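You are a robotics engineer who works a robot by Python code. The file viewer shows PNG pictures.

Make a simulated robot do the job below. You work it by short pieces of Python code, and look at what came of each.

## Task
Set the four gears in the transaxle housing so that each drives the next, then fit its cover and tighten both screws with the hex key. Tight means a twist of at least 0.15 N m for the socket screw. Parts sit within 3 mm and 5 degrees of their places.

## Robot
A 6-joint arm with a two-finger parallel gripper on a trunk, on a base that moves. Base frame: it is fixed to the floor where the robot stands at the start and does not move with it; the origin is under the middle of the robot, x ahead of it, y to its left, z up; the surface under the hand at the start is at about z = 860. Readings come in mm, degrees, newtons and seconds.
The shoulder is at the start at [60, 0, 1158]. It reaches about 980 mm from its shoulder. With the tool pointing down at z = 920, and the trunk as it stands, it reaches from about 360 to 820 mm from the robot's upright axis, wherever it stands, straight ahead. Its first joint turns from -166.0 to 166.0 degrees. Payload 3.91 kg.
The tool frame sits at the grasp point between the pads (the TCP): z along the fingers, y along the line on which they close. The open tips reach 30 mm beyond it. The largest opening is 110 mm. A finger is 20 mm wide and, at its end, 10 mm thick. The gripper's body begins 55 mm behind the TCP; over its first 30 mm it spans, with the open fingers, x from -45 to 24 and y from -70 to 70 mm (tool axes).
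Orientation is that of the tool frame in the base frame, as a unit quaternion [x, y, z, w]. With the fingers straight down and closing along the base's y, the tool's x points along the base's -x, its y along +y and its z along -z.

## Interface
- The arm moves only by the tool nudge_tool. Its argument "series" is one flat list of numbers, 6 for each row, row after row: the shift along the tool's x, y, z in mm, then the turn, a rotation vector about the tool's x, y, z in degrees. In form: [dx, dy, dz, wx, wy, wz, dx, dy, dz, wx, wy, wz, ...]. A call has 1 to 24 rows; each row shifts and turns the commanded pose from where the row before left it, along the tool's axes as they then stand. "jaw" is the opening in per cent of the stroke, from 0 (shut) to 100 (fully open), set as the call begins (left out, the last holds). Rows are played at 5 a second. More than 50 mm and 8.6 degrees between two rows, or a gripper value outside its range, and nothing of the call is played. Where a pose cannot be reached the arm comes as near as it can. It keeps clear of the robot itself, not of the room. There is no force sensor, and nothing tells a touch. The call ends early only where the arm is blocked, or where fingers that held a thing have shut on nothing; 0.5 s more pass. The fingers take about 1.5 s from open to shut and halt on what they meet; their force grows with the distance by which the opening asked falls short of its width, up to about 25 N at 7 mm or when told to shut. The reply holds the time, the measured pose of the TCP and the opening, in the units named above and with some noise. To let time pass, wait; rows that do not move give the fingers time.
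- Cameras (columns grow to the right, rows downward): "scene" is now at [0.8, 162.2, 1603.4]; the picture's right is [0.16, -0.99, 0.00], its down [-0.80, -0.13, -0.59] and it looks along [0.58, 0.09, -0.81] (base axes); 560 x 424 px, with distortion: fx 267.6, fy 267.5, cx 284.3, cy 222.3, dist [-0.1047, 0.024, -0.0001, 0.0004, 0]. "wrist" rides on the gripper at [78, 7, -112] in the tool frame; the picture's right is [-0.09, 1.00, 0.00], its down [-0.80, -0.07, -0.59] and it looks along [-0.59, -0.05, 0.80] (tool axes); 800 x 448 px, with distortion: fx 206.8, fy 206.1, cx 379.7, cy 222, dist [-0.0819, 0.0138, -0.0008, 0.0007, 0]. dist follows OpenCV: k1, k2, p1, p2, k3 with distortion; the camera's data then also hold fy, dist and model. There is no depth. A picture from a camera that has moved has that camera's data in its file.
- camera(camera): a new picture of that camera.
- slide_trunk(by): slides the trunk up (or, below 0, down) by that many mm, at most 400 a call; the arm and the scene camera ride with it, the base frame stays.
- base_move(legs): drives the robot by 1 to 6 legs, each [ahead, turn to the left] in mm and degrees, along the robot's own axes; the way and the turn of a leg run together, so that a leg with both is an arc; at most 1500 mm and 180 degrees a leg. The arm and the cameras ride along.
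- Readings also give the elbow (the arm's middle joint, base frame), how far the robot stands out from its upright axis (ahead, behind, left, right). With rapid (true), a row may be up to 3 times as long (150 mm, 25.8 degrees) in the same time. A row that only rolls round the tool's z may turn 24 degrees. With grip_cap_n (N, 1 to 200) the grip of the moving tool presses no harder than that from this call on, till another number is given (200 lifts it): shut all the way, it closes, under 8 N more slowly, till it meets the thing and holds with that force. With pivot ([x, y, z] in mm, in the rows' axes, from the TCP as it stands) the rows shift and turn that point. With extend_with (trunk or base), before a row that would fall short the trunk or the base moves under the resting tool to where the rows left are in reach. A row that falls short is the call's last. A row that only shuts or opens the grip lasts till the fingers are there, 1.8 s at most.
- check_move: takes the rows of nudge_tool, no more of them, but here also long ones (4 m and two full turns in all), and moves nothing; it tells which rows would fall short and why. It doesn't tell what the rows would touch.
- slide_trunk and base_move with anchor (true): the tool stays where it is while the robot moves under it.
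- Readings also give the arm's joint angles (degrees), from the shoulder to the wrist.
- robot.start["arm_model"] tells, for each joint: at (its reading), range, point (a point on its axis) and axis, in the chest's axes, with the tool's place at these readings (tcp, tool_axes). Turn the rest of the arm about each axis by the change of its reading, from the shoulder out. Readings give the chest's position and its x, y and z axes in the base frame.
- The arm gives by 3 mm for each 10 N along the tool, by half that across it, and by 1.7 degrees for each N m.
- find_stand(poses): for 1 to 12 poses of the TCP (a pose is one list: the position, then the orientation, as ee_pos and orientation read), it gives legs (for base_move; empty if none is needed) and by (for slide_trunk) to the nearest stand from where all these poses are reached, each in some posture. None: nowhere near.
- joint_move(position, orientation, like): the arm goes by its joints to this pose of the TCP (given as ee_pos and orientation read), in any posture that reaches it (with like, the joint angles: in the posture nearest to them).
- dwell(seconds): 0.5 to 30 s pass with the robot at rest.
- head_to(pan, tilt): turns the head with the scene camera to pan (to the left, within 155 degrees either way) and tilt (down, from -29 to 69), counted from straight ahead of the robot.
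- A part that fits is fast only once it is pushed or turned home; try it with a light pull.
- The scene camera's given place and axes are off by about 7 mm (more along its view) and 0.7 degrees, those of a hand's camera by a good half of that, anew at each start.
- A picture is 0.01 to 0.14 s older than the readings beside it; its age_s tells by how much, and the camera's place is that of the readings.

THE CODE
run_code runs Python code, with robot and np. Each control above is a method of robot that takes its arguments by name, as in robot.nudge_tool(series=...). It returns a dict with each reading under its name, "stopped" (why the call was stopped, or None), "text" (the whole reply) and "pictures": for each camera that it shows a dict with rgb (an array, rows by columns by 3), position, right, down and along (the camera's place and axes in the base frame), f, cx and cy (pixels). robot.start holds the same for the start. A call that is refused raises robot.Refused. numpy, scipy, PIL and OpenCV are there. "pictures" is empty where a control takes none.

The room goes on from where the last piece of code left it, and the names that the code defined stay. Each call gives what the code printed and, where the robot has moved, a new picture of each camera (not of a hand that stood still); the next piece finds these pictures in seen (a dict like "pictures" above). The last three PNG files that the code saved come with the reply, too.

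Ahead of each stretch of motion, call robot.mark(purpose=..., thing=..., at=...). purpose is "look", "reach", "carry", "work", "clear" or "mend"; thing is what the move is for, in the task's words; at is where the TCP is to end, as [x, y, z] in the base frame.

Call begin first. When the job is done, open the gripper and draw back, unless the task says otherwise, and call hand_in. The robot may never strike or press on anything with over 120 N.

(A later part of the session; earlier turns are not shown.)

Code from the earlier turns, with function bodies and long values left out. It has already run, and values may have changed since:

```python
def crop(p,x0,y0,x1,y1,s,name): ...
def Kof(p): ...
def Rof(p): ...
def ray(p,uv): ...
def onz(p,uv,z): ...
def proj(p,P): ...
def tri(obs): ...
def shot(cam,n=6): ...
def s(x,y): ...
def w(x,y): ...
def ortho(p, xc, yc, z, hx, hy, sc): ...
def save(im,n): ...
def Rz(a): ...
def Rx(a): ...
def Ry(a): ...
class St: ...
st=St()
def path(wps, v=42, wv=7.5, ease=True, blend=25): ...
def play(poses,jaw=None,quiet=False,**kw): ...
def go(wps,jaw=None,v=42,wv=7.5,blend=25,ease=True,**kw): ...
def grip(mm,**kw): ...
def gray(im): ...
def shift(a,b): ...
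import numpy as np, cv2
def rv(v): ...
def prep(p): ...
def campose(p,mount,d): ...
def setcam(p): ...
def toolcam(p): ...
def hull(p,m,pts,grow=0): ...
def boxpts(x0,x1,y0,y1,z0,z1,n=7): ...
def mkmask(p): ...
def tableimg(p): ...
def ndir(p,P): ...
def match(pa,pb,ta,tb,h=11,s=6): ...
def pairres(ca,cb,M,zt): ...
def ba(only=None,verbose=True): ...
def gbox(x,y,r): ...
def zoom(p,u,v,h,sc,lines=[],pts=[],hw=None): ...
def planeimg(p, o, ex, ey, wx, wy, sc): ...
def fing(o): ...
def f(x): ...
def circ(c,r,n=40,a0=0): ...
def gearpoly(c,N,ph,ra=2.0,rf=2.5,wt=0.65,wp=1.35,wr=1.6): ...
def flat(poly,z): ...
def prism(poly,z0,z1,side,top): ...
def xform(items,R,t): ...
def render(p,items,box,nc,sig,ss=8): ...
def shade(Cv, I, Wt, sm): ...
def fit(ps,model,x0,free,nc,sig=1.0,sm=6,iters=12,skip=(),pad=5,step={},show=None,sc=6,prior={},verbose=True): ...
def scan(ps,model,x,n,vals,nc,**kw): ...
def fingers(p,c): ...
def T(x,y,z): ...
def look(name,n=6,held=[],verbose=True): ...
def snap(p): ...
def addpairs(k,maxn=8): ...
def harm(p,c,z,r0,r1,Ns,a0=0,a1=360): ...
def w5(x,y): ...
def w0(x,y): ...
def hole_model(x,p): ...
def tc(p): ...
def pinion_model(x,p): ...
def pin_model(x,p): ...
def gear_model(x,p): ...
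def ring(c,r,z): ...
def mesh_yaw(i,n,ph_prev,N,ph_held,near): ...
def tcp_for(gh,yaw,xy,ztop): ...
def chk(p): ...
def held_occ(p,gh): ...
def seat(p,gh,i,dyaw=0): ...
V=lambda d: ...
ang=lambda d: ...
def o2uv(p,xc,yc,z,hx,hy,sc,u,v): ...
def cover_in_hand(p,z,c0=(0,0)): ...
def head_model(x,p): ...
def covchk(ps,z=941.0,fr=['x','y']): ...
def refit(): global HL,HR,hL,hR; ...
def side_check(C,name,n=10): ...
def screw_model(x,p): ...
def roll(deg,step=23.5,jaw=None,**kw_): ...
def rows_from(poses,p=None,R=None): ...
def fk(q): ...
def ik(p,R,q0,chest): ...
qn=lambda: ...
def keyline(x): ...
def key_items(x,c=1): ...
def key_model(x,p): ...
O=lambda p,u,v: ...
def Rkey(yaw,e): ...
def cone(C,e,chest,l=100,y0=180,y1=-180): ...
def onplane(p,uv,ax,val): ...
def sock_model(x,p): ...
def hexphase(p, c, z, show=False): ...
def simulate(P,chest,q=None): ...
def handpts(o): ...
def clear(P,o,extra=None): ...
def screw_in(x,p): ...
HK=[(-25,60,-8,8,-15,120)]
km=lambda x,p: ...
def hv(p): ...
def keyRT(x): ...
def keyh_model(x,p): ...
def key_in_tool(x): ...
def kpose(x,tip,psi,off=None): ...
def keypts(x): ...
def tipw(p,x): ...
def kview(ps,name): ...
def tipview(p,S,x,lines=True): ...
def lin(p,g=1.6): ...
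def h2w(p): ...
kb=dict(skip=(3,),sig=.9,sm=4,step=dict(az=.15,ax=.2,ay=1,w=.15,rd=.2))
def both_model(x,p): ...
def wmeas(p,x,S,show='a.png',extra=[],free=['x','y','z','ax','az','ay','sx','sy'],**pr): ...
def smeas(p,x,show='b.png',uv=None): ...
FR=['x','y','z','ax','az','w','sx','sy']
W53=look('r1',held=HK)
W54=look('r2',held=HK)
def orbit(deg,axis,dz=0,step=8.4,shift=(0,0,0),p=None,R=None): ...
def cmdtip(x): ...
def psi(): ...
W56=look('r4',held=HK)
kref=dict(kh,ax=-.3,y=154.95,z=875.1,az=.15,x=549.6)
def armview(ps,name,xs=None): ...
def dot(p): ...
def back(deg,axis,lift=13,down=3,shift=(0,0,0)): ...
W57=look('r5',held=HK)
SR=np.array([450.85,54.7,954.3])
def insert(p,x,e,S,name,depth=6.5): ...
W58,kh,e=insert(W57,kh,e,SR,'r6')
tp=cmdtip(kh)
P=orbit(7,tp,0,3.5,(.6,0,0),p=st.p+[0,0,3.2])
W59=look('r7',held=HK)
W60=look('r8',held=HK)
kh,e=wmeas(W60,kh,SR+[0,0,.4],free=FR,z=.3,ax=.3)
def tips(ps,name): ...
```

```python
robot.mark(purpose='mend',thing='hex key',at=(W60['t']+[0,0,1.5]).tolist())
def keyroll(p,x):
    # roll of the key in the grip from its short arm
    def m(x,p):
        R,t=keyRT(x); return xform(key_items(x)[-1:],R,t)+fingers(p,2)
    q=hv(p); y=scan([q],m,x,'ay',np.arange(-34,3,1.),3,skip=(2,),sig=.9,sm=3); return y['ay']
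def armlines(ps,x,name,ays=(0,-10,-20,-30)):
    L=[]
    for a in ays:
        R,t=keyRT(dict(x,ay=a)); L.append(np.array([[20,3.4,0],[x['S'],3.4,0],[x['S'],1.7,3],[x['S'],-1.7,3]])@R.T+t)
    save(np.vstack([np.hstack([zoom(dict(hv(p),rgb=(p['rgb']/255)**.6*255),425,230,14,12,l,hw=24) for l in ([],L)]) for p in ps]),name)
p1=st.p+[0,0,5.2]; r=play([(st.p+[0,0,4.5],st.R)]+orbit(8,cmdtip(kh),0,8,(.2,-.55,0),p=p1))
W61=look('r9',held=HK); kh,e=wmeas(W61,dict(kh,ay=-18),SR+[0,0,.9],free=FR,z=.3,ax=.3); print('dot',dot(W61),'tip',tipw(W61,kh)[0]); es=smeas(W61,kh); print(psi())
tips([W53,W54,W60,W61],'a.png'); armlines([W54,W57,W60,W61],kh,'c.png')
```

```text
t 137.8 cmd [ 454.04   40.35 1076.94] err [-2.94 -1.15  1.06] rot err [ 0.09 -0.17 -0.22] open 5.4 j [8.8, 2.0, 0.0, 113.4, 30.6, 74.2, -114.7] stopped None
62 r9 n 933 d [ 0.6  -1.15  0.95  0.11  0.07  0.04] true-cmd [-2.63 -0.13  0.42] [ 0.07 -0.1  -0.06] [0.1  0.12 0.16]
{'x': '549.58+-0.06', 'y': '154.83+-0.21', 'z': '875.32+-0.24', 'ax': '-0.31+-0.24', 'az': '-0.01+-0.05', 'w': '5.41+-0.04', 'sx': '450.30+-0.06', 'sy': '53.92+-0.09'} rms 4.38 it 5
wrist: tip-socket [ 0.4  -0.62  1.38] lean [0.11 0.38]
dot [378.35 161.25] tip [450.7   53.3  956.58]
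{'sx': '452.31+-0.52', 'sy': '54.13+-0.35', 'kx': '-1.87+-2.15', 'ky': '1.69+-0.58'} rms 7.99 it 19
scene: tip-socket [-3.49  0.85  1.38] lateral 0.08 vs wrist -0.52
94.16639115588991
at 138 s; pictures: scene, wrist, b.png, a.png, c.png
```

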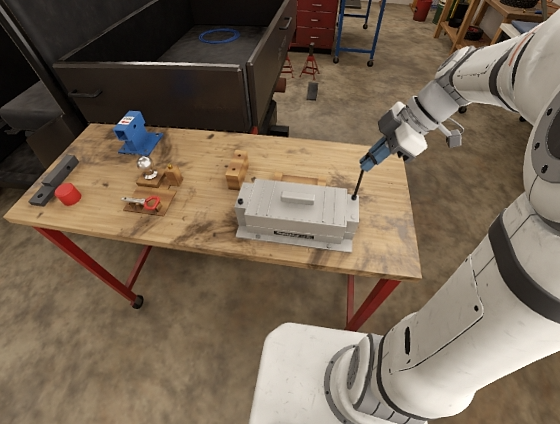

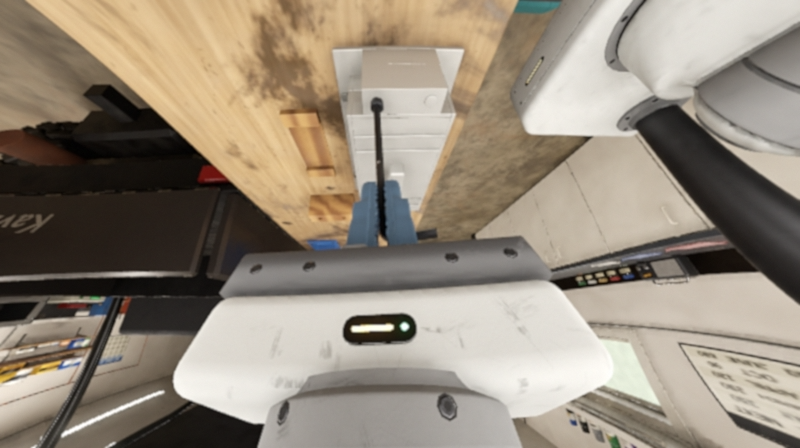

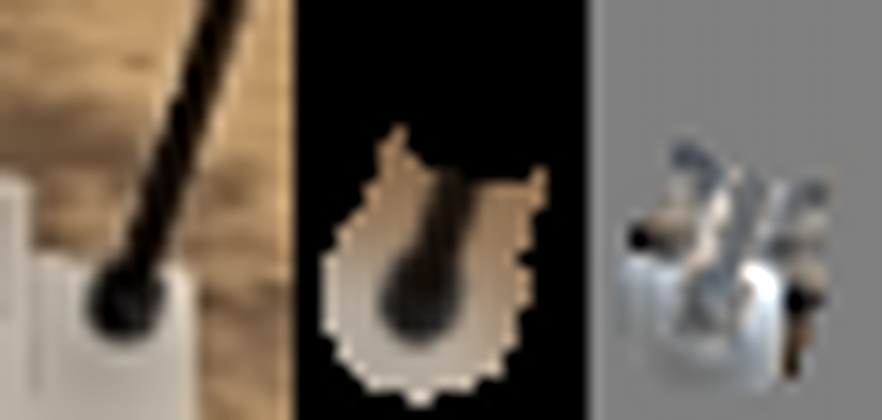

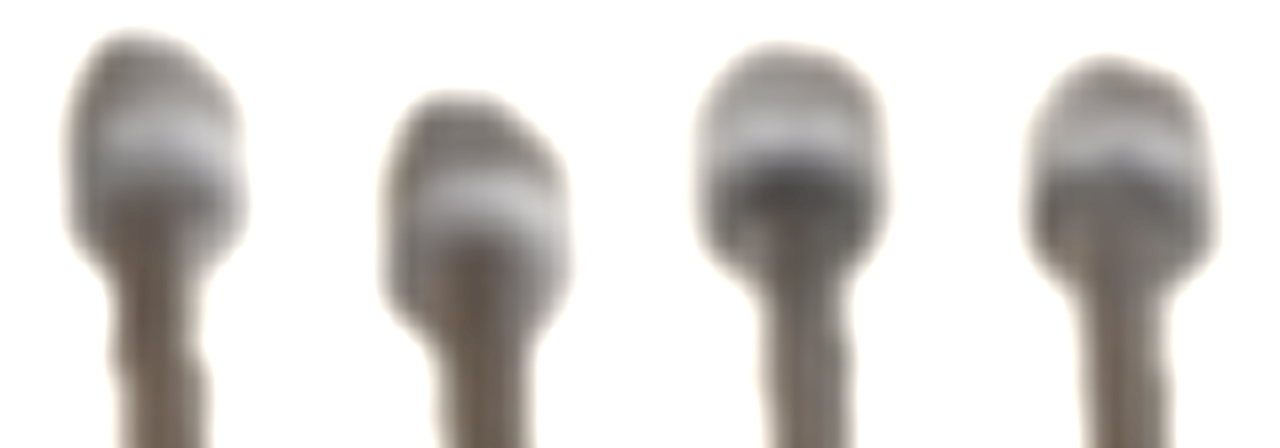

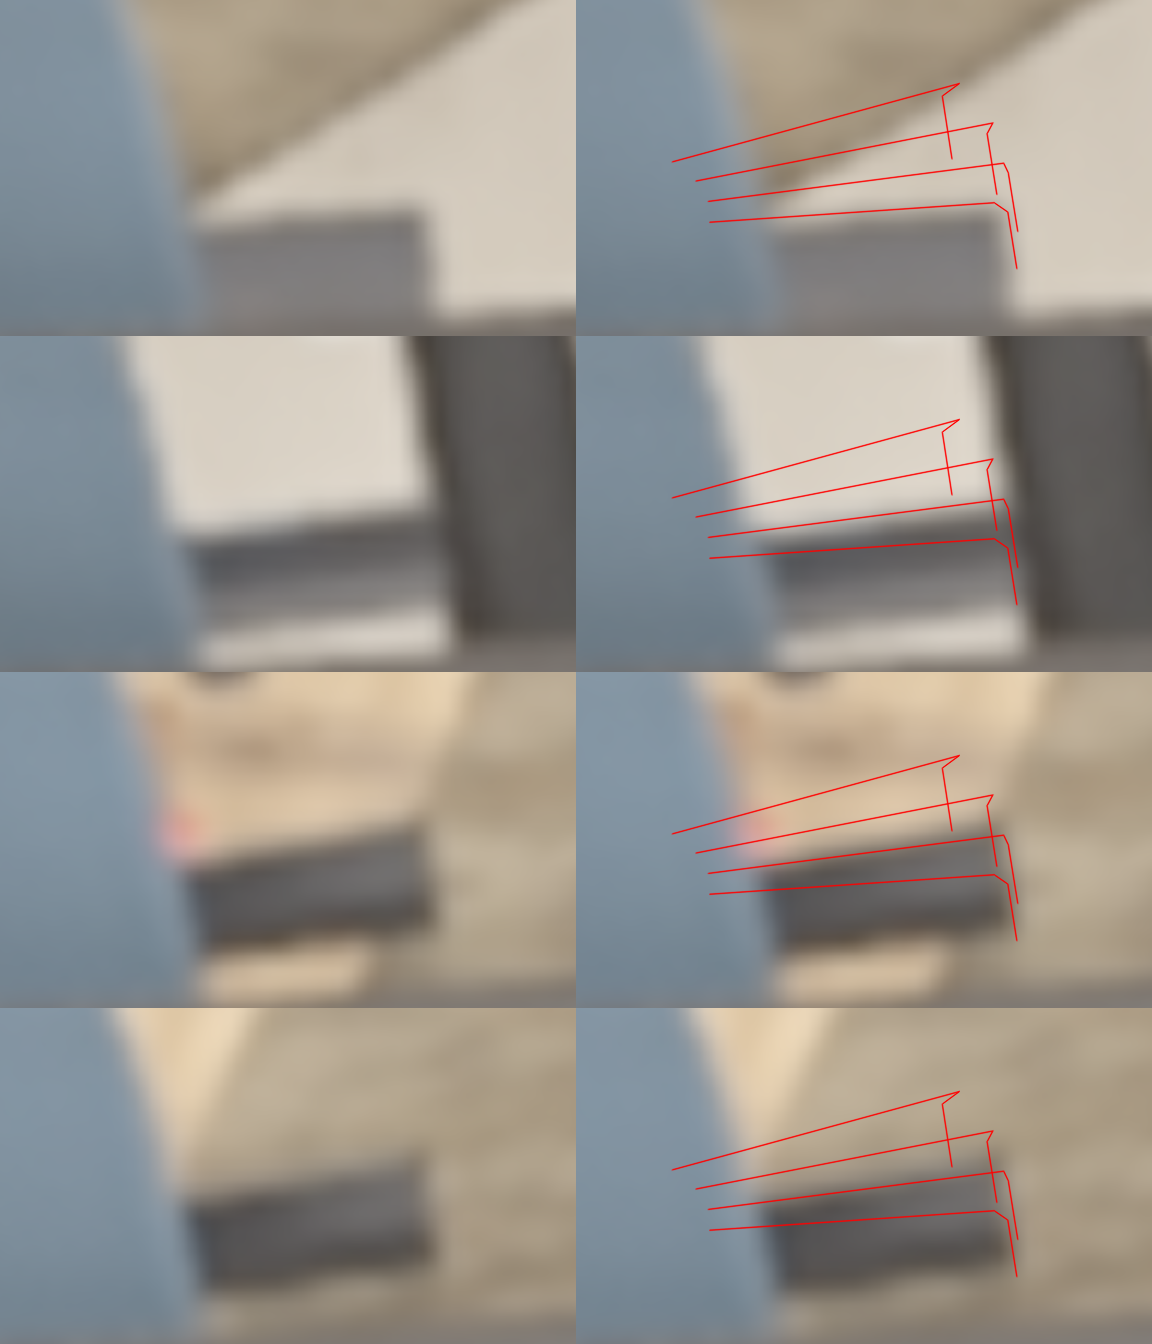

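```python
kh['ay']=-15
robot.mark(purpose='work',thing='right screw',at=(W61['t']-[0,0,6]).tolist())
r=play([(st.p+[-.2,.2,-d],st.R) for d in (1.5,3,4.5)])
W62=look('r10',held=HK); kh,e=wmeas(W62,kh,SR+[0,0,.9],free=FR,z=.3,ax=.3,show=None); print('dot',dot(W62),'tip',tipw(W62,kh)[0]); es=smeas(W62,kh,None)
tips([W54,W61,W62],'a.png')
```

```text
t 138.8 cmd [ 453.84   40.55 1072.44] err [-3.44  0.25  1.56] rot err [-0.15 -0.08  0.31] open 5.4 j [8.7, 2.3, 0.0, 113.6, 30.5, 73.9, -115.1] stopped None
63 r10 n 1050 d [-0.16 -2.02  1.81  0.11  0.05  0.08] true-cmd [-2.78  0.35  1.65] [ 0.05 -0.1   0.42] [0.08 0.09 0.11]
{'x': '549.59+-0.06', 'y': '154.89+-0.20', 'z': '875.29+-0.24', 'ax': '-0.48+-0.22', 'az': '-0.00+-0.05', 'w': '5.29+-0.04', 'sx': '450.35+-0.06', 'sy': '53.95+-0.09'} rms 4.41 it 9
wrist: tip-socket [-0.16  0.33 -1.96] lean [0.09 0.53]
dot [378.45 161.25] tip [450.19  54.29 953.24]
{'sx': '452.18+-0.52', 'sy': '54.07+-0.34', 'kx': '-0.86+-2.22', 'ky': '0.61+-0.60'} rms 8.07 it 20
scene: tip-socket [-2.85  0.83 -1.96] lateral 0.19 vs wrist 0.29
at 139 s; pictures: scene, wrist, a.png
```

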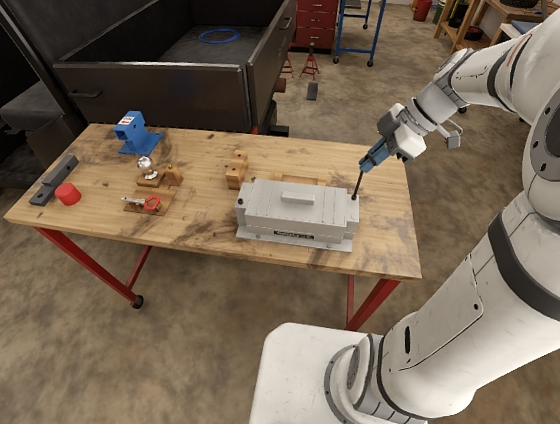

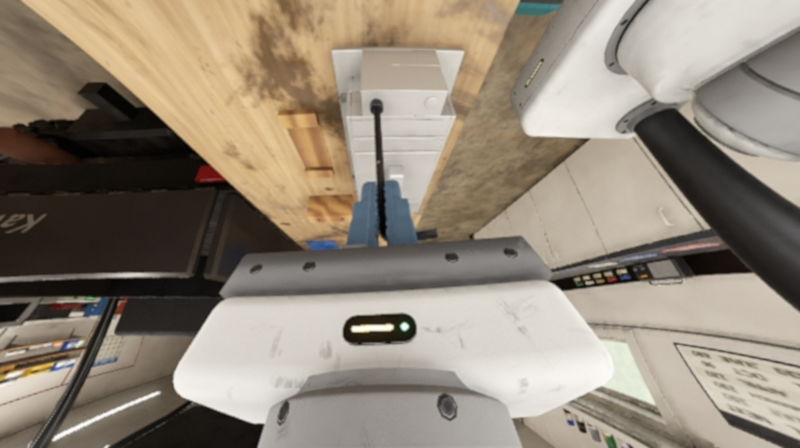

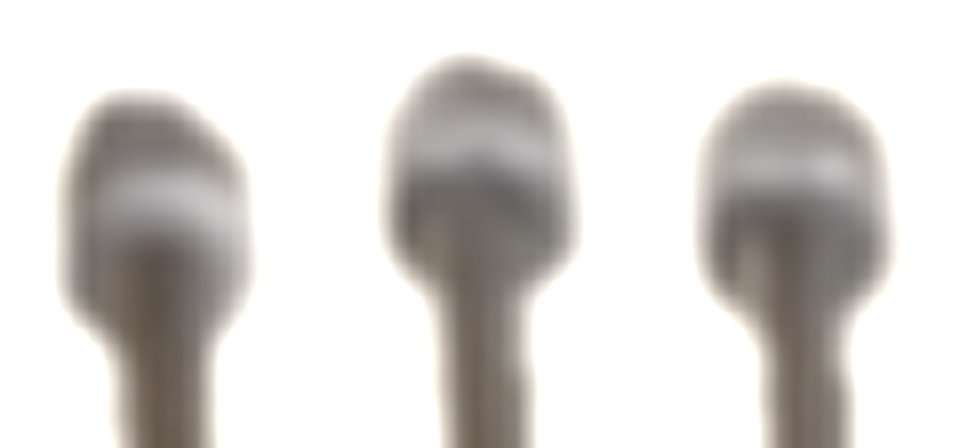

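```python
st.off=np.array([-2.6,1.3,1.0]); print(cmdtip(kh)+st.off-SR)
p1=st.p-[0,0,3.8]
r=play([(st.p-[0,0,2],st.R),(p1,st.R)]+orbit(-152-psi(),SR-st.off,-1.0,p=p1))
W63=look('r11',held=HK); kh,e=wmeas(W63,kh,[*SR[:2],953.7],free=FR,z=.3,ax=.3); print('dot',dot(W63),'tip',tipw(W63,kh)[0]); print(psi(),cmdtip(kh)+st.off-SR)
tips([W56,W62,W63],'b.png'); armlines([W62,W63],kh,'c.png')
```

```text
[-0.59  0.43 -1.72]
t 143.9 cmd [ 452.25   66.2  1067.93] err [-2.65  1.2   2.57] rot err [-0.17  0.24  0.22] open 5.2 j [-24.2, 3.8, 0.0, 112.5, -29.9, 75.4, 116.1] stopped None
t 146.0 cmd [ 465.04   58.95 1067.64] err [-3.74  0.05  2.96] rot err [ 0.03  0.34 -0.05] open 5.2 j [-12.4, 16.3, 0.0, 96.3, -7.8, 96.8, 164.6] stopped None
64 r11 n 683 d [-0.67 -1.08  0.08 -0.15  0.14  0.16] true-cmd [-3.4   1.1   1.73] [-0.12  0.3   0.24] [0.14 0.18 0.15]
{'x': '549.71+-0.12', 'y': '154.95+-0.25', 'z': '875.33+-0.27', 'ax': '-0.41+-0.28', 'az': '0.20+-0.09', 'w': '5.05+-0.06', 'sx': '450.91+-0.08', 'sy': '54.62+-0.07'} rms 6.48 it 6
wrist: tip-socket [-1.59 -0.83 -5.17] lean [-0.77 -0.11]
dot [378.15 161.15] tip [449.32  53.79 948.53]
-152.00000000000003 [-0.12 -0.41 -6.58]
at 146 s; pictures: scene, wrist, a.png, b.png, c.png
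```

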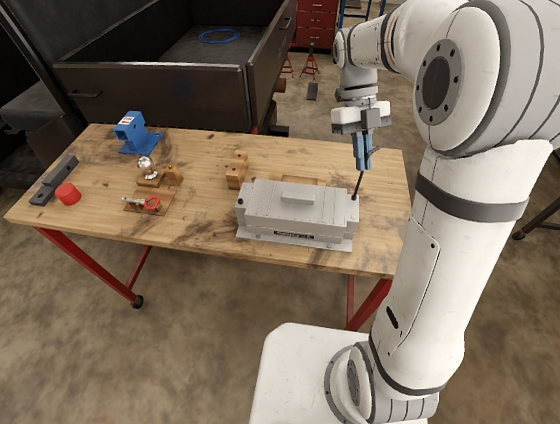

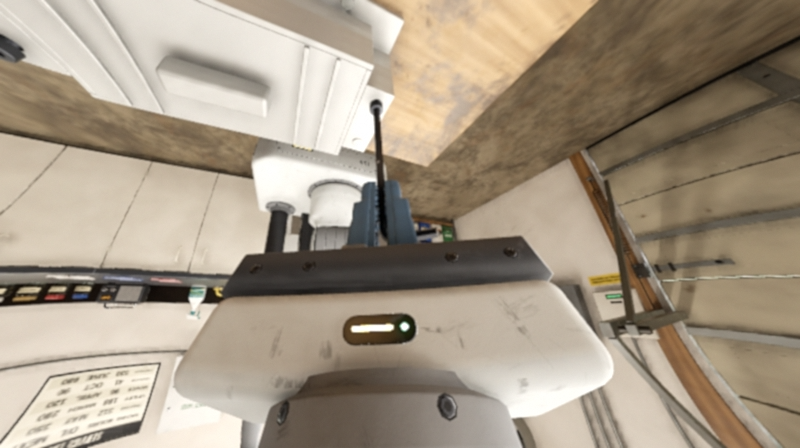

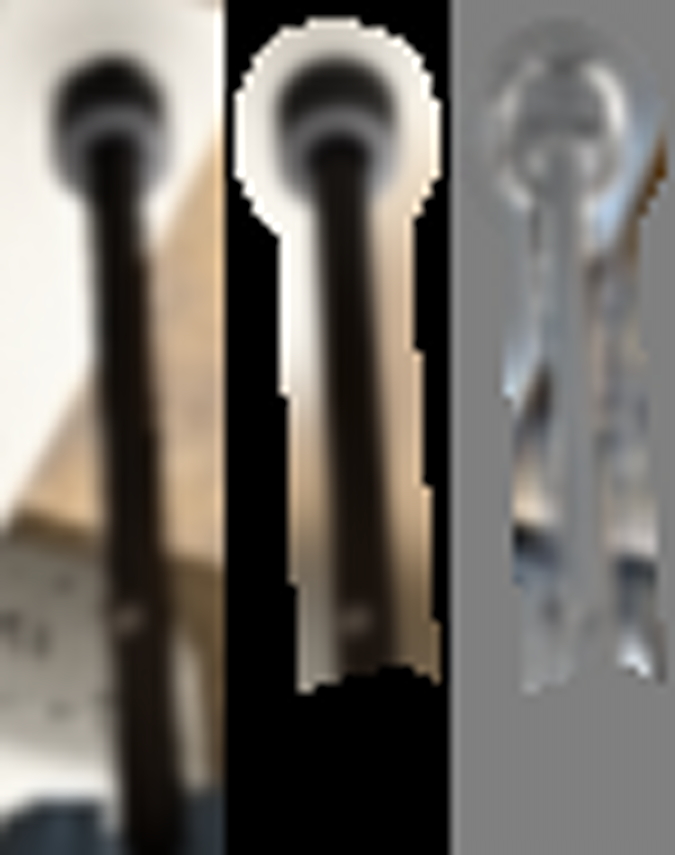

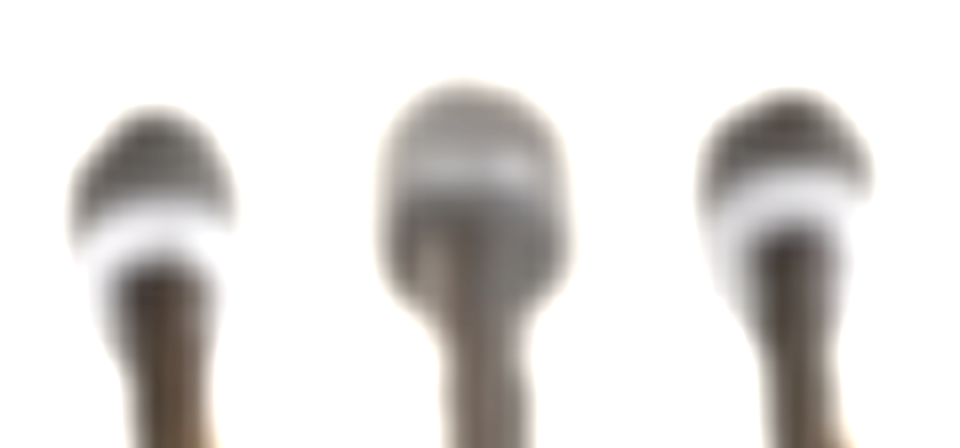

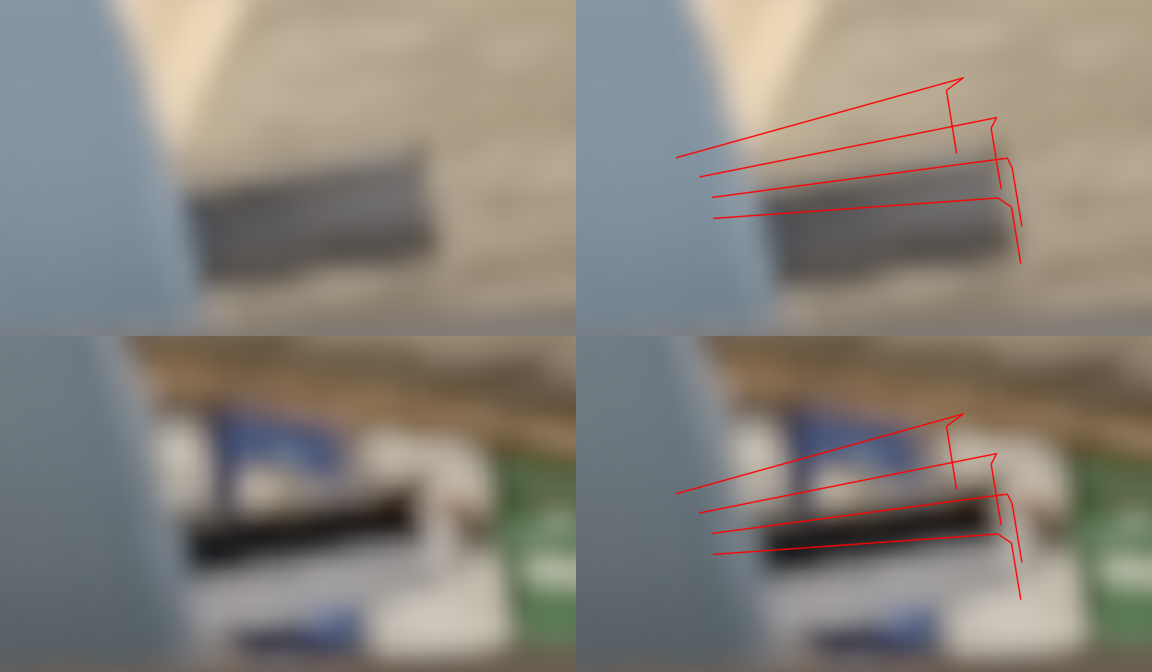

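```python
kh.update(ax=kh['ax']+.7,z=kh['z']-.3,ay=-18)
robot.mark(purpose='work',thing='right screw',at=(orbit(307,SR-st.off)[-1][0]+st.off).tolist())
def back(deg,axis,lift=13,up=10,shift=(0,0,0)):
    P=[(st.p+[0,0,d],st.R) for d in (4,lift-2)]
    return play(P+orbit(deg,axis,up,15.1,shift,p=st.p+[0,0,lift]),rapid=True)
r=back(307,SR-st.off,14,9,(-.7,-.3,0))
W64=look('r12',held=HK); print(dot(W64))
def wmeas(p,x,S,show='a.png',extra=[],free=FR,g=2.0,**pr):
    x=dict(x,sx=S[0],sy=S[1],sz=S[2],kx=0,ky=0)
    x=fit([lin(p,g)],both_model,x,free+extra,7,prior={**dict(x=.3,y=.15,z=.4,ax=.5,ay=5),**pr},show=show,iters=15,sc=9,**kb)
    t,L=tipw(p,x); e=t-[x['sx'],x['sy'],x['sz']]; u=Rz(psi())@[1,0,0]; print('wrist: tip-socket',e,'along',round(e@u,2),'lean',L[:2]*57.3); return x,e
SR[2]=953.8
kh,e=wmeas(W64,kh,SR,ax=1.); es=smeas(W64,kh); print(psi(),cmdtip(kh)+st.off-SR)
armlines([W62,W64],kh,'c.png')
```

```text
t 151.3 cmd [ 464.16   47.18 1090.64] err [-1.36  1.32  0.06] rot err [-0.08  0.26  0.34] open 5.3 j [-0.6, 14.3, 0.0, 95.7, 12.5, 97.7, -156.9] stopped None
65 r12 n 535 d [ 0.12  0.14  0.08 -0.03  0.05  0.05] true-cmd [-1.46  1.53 -0.36] [0.02 0.28 0.43] [0.15 0.16 0.1 ]
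[378.05 160.25]
{'x': '549.68+-0.08', 'y': '154.99+-0.14', 'z': '875.29+-0.33', 'ax': '1.38+-0.20', 'az': '0.12+-0.05', 'w': '5.67+-0.04', 'sx': '451.01+-0.06', 'sy': '54.88+-0.06'} rms 5.16 it 6
wrist: tip-socket [ 2.2  -1.87 15.6 ] along -2.79 lean [ 1.05 -0.39]
{'sx': '451.69+-0.42', 'sy': '54.00+-0.34', 'kx': '0.31+-0.92', 'ky': '-0.17+-0.40'} rms 8.18 it 8
scene: tip-socket [ 1.83 -1.16 15.6 ] lateral -0.75 vs wrist -1.36
154.99999999999994 [ 1.84 -1.91 16.91]
at 151 s; pictures: scene, wrist, a.png, b.png, c.png
```

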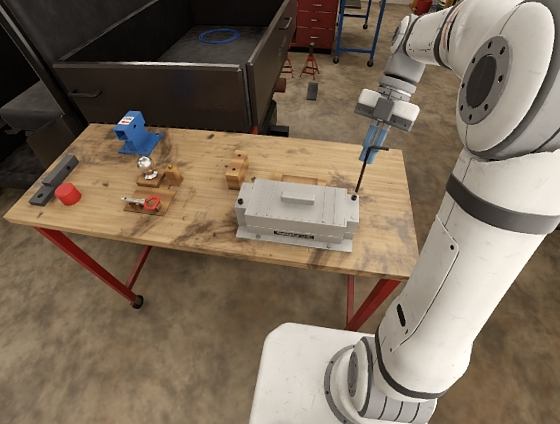

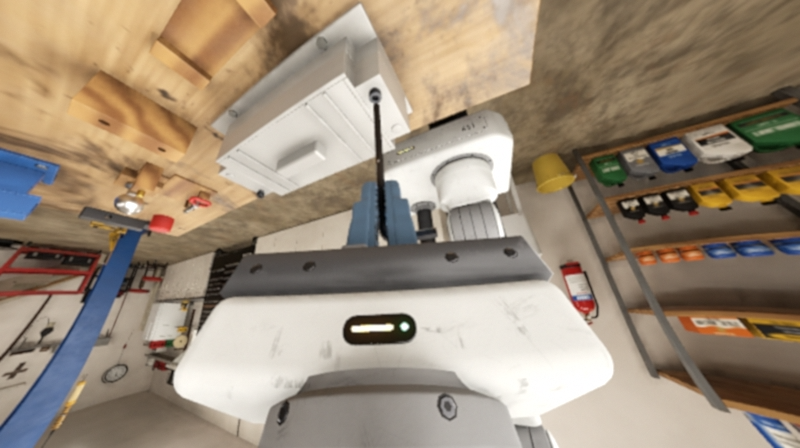

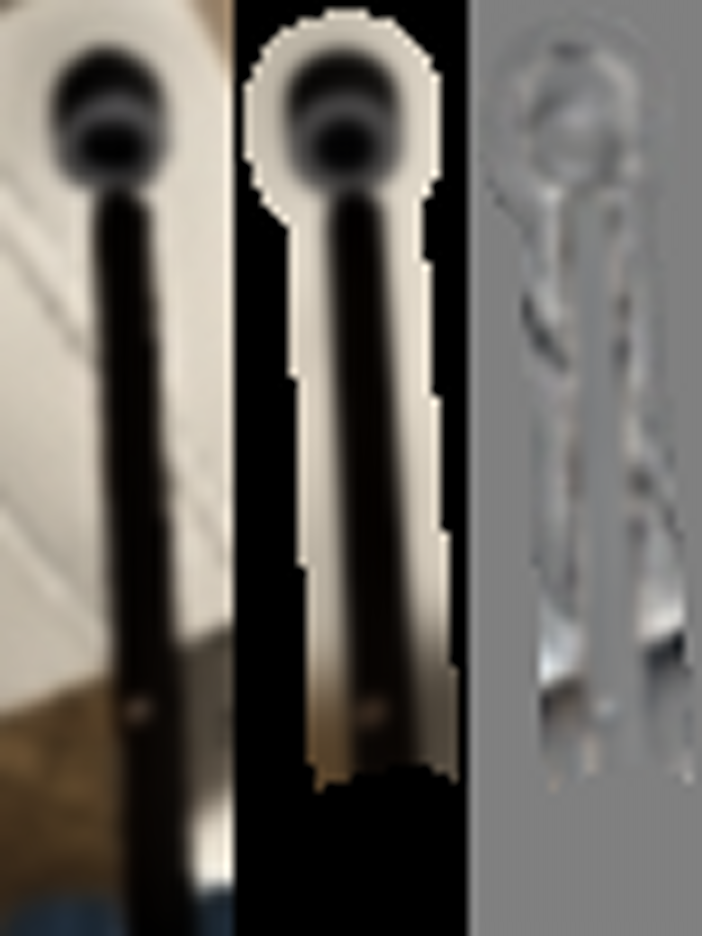

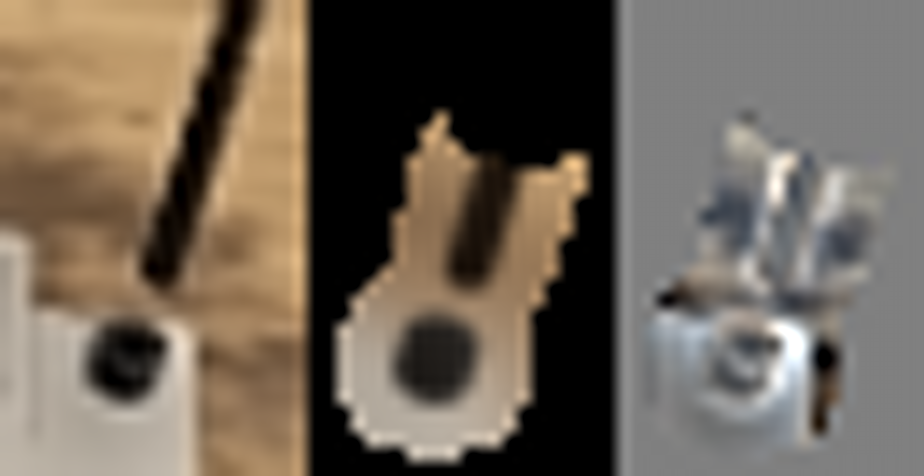

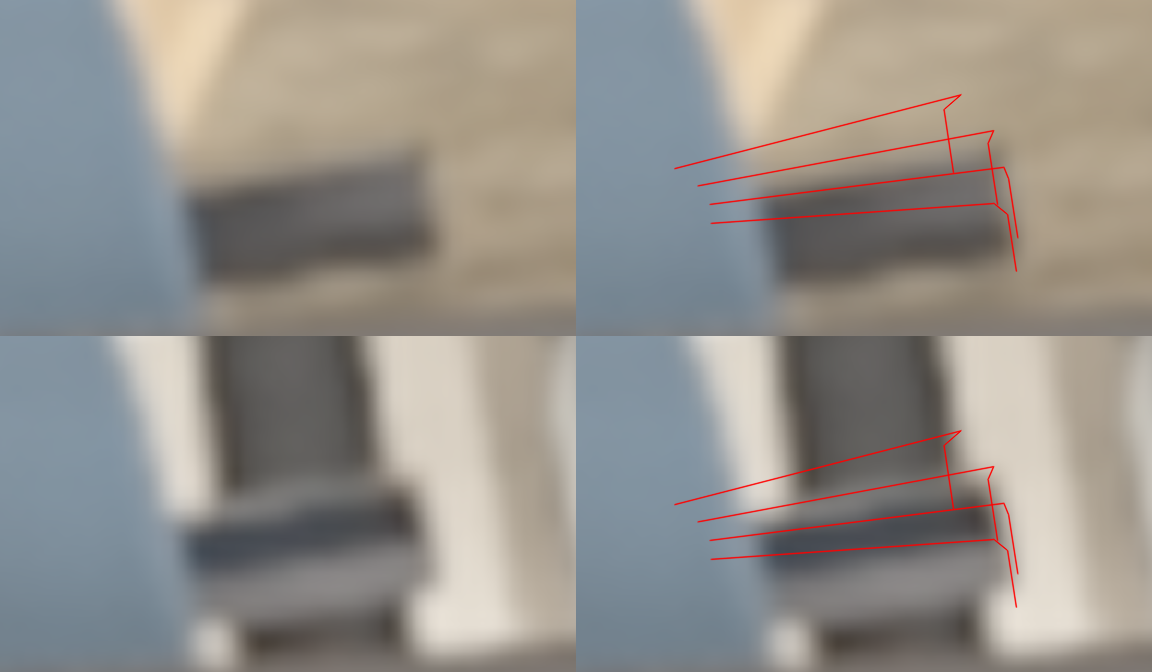

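```python
F2=['az','w','sx','sy']
def hover(p,x,e,S,name,h=1.8,gain=.75):
    c=-gain*e; c[2]=-(e[2]-h); n=max(2,int(np.ceil(abs(c[2])/5)))
    play([(st.p+c*np.array([min(1,1.5*f),min(1,1.5*f),f]),st.R) for f in np.arange(1,n+1)/n],quiet=True)
    p=look(name,held=HK,verbose=False); x,e=wmeas(p,x,S,free=F2,show=None); return p,x,e
def push(p,x,e,S,name,depth=3.2):
    c=-.5*e; c[2]=0; D=e[2]+depth; n=int(np.ceil(D/1.7))
    play([(st.p+c-[0,0,D*(i+1)/n],st.R) for i in range(n)],quiet=True)
    p=look(name,held=HK); x,e=wmeas(p,x,S,free=F2,show=None); print('dot',dot(p),'tip',tipw(p,x)[0],'open',p['open']); return p,x,e
Wa,kh,e=hover(W64,kh,e,SR,'r13'); Wb=Wa
if np.hypot(e[0],e[1])<.8: Wb,kh,e=push(Wa,kh,e,SR,'r14')
tips([W64,Wa,Wb],'a.png')
```

```text
{'az': '0.13+-0.01', 'w': '5.70+-0.04', 'sx': '451.18+-0.07', 'sy': '54.63+-0.06'} rms 5.25 it 2
wrist: tip-socket [-0.24 -0.48  2.32] along 0.02 lean [ 1.04 -0.29]
67 r14 n 608 d [-0.14 -0.5   0.42 -0.01  0.02  0.04] true-cmd [-1.98  1.35  0.08] [0.09 0.27 0.18] [0.14 0.15 0.09]
{'az': '0.13+-0.01', 'w': '5.73+-0.03', 'sx': '451.18+-0.06', 'sy': '54.78+-0.05'} rms 4.85 it 1
wrist: tip-socket [ 0.03 -0.11 -3.27] along -0.07 lean [ 1.06 -0.32]
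dot [378.35 160.25] tip [451.21  54.66 950.53] open 5.3
at 153 s; pictures: scene, wrist, a.png
```

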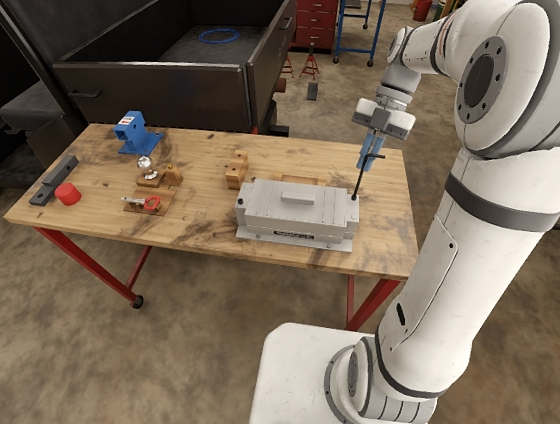

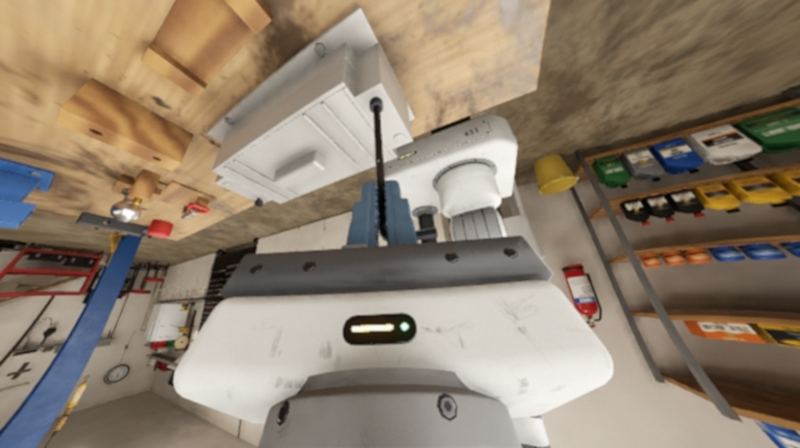

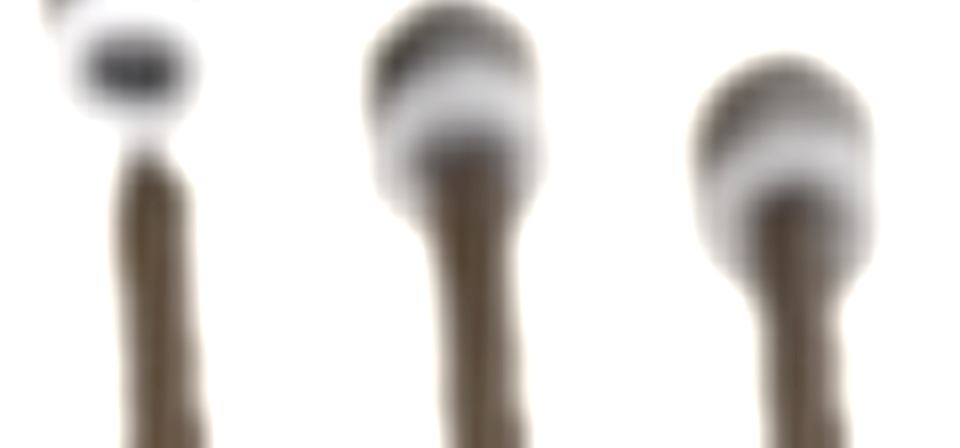

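```python
def stroke(x,S,deg,home=3.2,step=8.4,bias=0.):
    Rk,tt=key_in_tool(x); t0=st.p+st.R@tt; L=st.R@Rk[:,1]; fix=np.degrees(np.cross(L,[0,0,-1.])); A=np.array(S,float)-st.off; d=t0-A; d[2]=0
    u=Rz(psi())@[1.,0,0]; n=int(np.ceil(abs(deg)/step+1)); w_=np.ones(n); w_[0]=w_[-1]=.5; P=[(st.p-[0,0,home*f],st.R) for f in (.55,1)] if home else []
    for t in np.cumsum(w_)/w_.sum():
        b=min(1,abs(deg*t)/90); Z=Rz(deg*t); R=Z@rv(fix*b)@st.R
        tip=np.array([A[0],A[1],t0[2]-home+1.25*deg*t/360])+Z@(d*(1-b)+b*bias*u); P.append((tip-R@tt,R))
    return P
def insock(p,x,S,show='a.png'):
    # the key is in the socket: put its tip on the socket's axis
    x,e=wmeas(p,x,S,free=F2,show=None); a=e@(Rz(psi())@[1,0,0]); x=dict(x,ax=x['ax']+a/1.86); x,e=wmeas(p,x,S,free=F2,show=show)
    print('ax',round(x['ax'],2),'dot',dot(p),'tip',tipw(p,x)[0],'open',p['open'],'psi',round(psi(),1)); return x
SR[:2]=[450.95,54.65]; st.off=np.array([-2.5,1.2,.5])
robot.mark(purpose='work',thing='right screw',at=(orbit(-307,SR-st.off)[-1][0]+st.off).tolist())
r=play(stroke(kh,SR,-307,bias=.4)); SR[2]-=1.05
W68=look('r15',held=HK); kh=insock(W68,kh,SR)
tips([W56,W63,W68],'b.png'); armlines([W63,W68],kh,'c.png')
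```

```text
t 158.4 cmd [ 442.02   58.15 1067.24] err [-2.32  2.15  1.26] rot err [-0.15 -0.29 -0.02] open 5.2 j [-20.0, -12.2, 0.0, 129.5, -31.8, 43.0, 62.4] stopped None
t 161.9 cmd [ 464.26   59.45 1066.79] err [-2.16  0.45  2.61] rot err [-0.12  0.46  0.26] open 5.2 j [-12.7, 17.1, 0.0, 95.7, -8.3, 98.0, 164.8] stopped None
68 r15 n 684 d [-0.6  -0.26 -0.21 -0.12  0.07  0.18] true-cmd [-2.18  1.38  1.27] [-0.23  0.51  0.52] [0.15 0.2  0.17]
{'az': '0.11+-0.02', 'w': '5.54+-0.06', 'sx': '451.15+-0.07', 'sy': '54.76+-0.06'} rms 6.61 it 3
wrist: tip-socket [-1.23 -0.74 -5.22] along 1.43 lean [-0.5  -0.25]
{'az': '0.08+-0.02', 'w': '5.51+-0.06', 'sx': '451.15+-0.07', 'sy': '54.75+-0.07'} rms 6.63 it 2
wrist: tip-socket [ 0.04 -0.08 -5.23] along 0.0 lean [0.18 0.1 ]
ax 2.15 dot [382.45 149.55] tip [451.19  54.67 947.52] open 5.2 psi -151.7
at 162 s; pictures: scene, wrist, a.png, b.png, c.png
```

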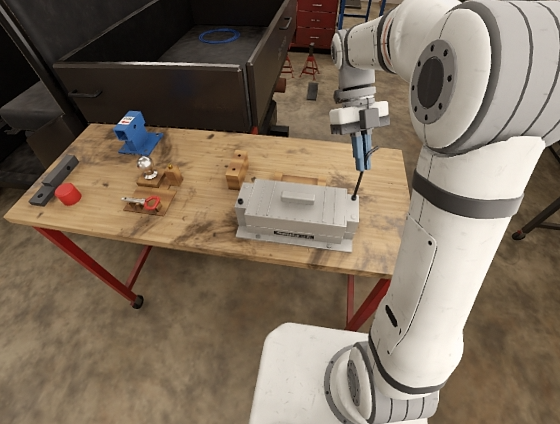

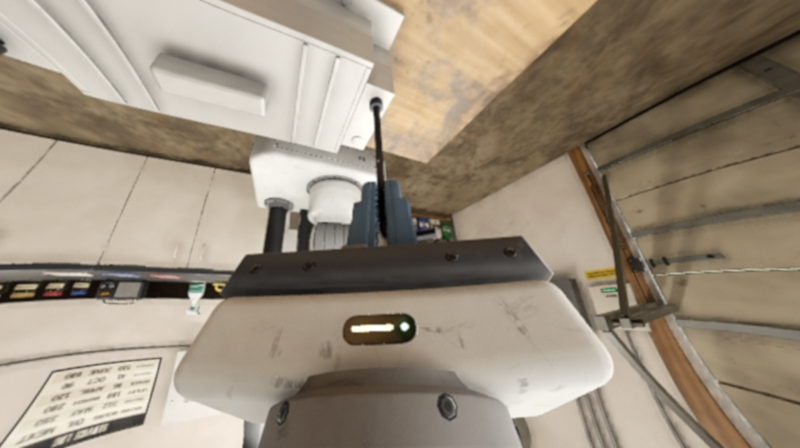

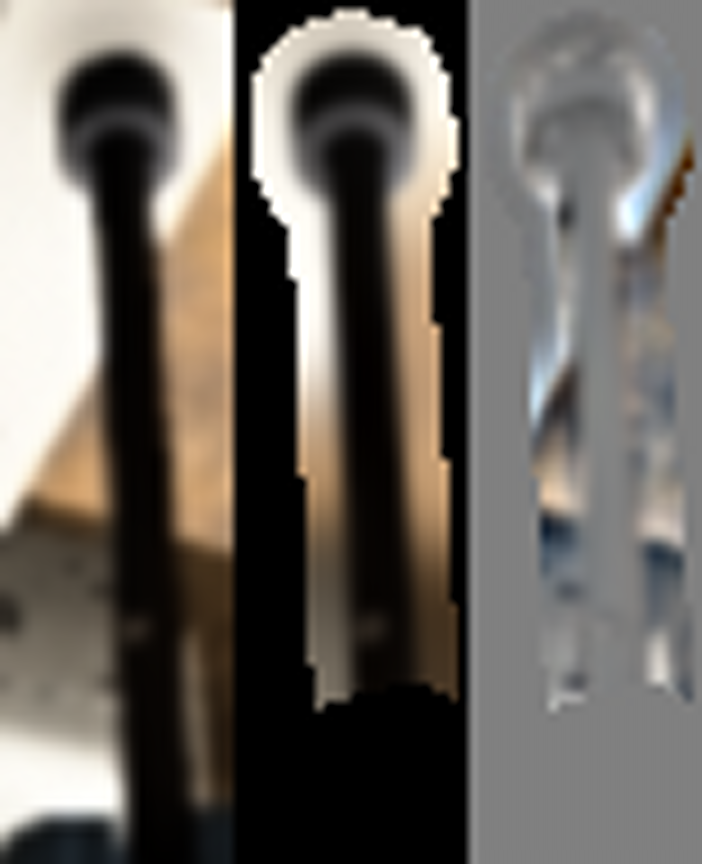

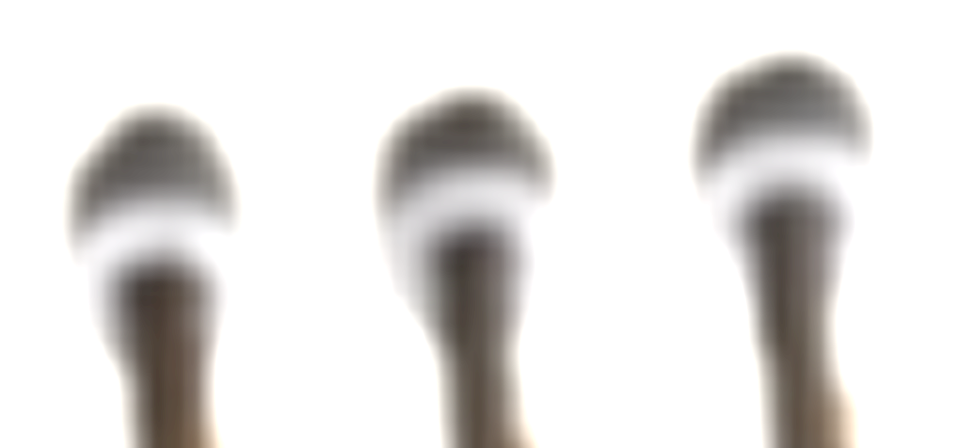

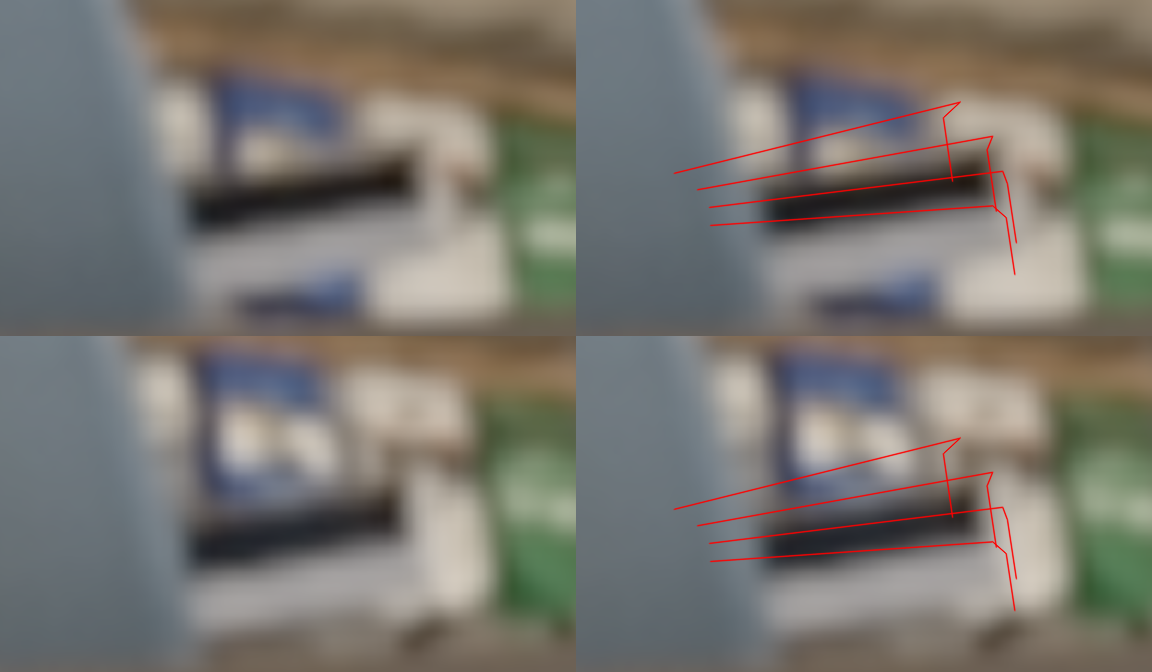

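```python
def dot(p):
    g=np.asarray(p['rgb'],float).mean(2); G=cv2.resize(g[150:175,370:390].astype(np.float32),None,fx=10,fy=10,interpolation=cv2.INTER_CUBIC)
    G=cv2.GaussianBlur(G,(0,0),6); s_=cv2.GaussianBlur(-cv2.Sobel(G,cv2.CV_32F,0,2),(0,0),5); s_[:,:65]=-9;s_[:,105:]=-9; s_[:40]=-9; s_[200:]=-9
    j=np.unravel_index(np.argmax(s_),s_.shape); return np.array([370+(j[1]+.5)/10-.5,150+(j[0]+.5)/10-.5])
def reinsert(x,S,name,deg=307):
    play([(st.p+[0,0,d],st.R) for d in (2,5,8,12)],quiet=True)
    P=orbit(deg,S-st.off,11.5,15.1); tt=key_in_tool(x)[1]; d=S-OFFS-(P[-1][0]+P[-1][1]@tt); d[2]=0
    play(orbit(deg,S-st.off,11.5,15.1,d),rapid=True)
    p=look(name+'a',held=HK); x,e=wmeas(p,x,S,ax=1.); ps=[p]
    p,x,e=hover(p,x,e,S,name+'b'); ps.append(p)
    if np.hypot(e[0],e[1])>=.75: p,x,e=hover(p,x,e,S,name+'c',h=1.2,gain=.65); ps.append(p)
    if np.hypot(e[0],e[1])<.75: p,x,e=push(p,x,e,S,name+'d'); ps.append(p)
    tips(ps,'b.png'); return p,x,e
OFFS=np.array([-2.3,1.4,0])
robot.mark(purpose='work',thing='right screw',at=(orbit(307,SR-st.off)[-1][0]+st.off).tolist())
kh['ay']=-21
Wb,kh,e=reinsert(kh,SR,'r16'); armlines([W64,Wb],kh,'c.png')
```

```text
t 167.9 cmd [ 463.64   48.73 1090.29] err [-1.44  2.87  0.21] rot err [-0.1  -0.19  0.18] open 5.1 j [-0.7, 14.7, 0.0, 95.5, 13.0, 98.4, -156.6] stopped None
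69 r16a n 608 d [ 0.55  0.35 -0.5   0.01 -0.02 -0.1 ] true-cmd [-1.54  2.28 -0.05] [ 0.07 -0.07  0.18] [0.15 0.16 0.09]
{'x': '549.66+-0.08', 'y': '155.01+-0.14', 'z': '875.55+-0.33', 'ax': '2.84+-0.20', 'az': '0.10+-0.06', 'w': '5.73+-0.04', 'sx': '450.90+-0.06', 'sy': '54.71+-0.06'} rms 5.15 it 3
wrist: tip-socket [ 2.36  0.36 16.83] along -2.0 lean [ 1.39 -0.55]
{'az': '0.11+-0.01', 'w': '5.74+-0.04', 'sx': '451.11+-0.07', 'sy': '54.70+-0.06'} rms 5.15 it 2
wrist: tip-socket [-0.15  0.01  2.49] along 0.14 lean [ 1.37 -0.51]
71 r16d n 664 d [-0.03 -0.86 -0.55 -0.07  0.05 -0.06] true-cmd [-1.83  1.5   0.53] [ 0.27 -0.05 -0.03] [0.1  0.12 0.07]
{'az': '0.13+-0.02', 'w': '5.77+-0.04', 'sx': '451.09+-0.06', 'sy': '54.70+-0.06'} rms 5.28 it 1
wrist: tip-socket [ 0.19 -0.18 -3.3 ] along -0.25 lean [ 1.38 -0.33]
dot [377.55 159.55] tip [451.28  54.52 949.45] open 5.1
at 170 s; pictures: scene, wrist, a.png, b.png, c.png
```

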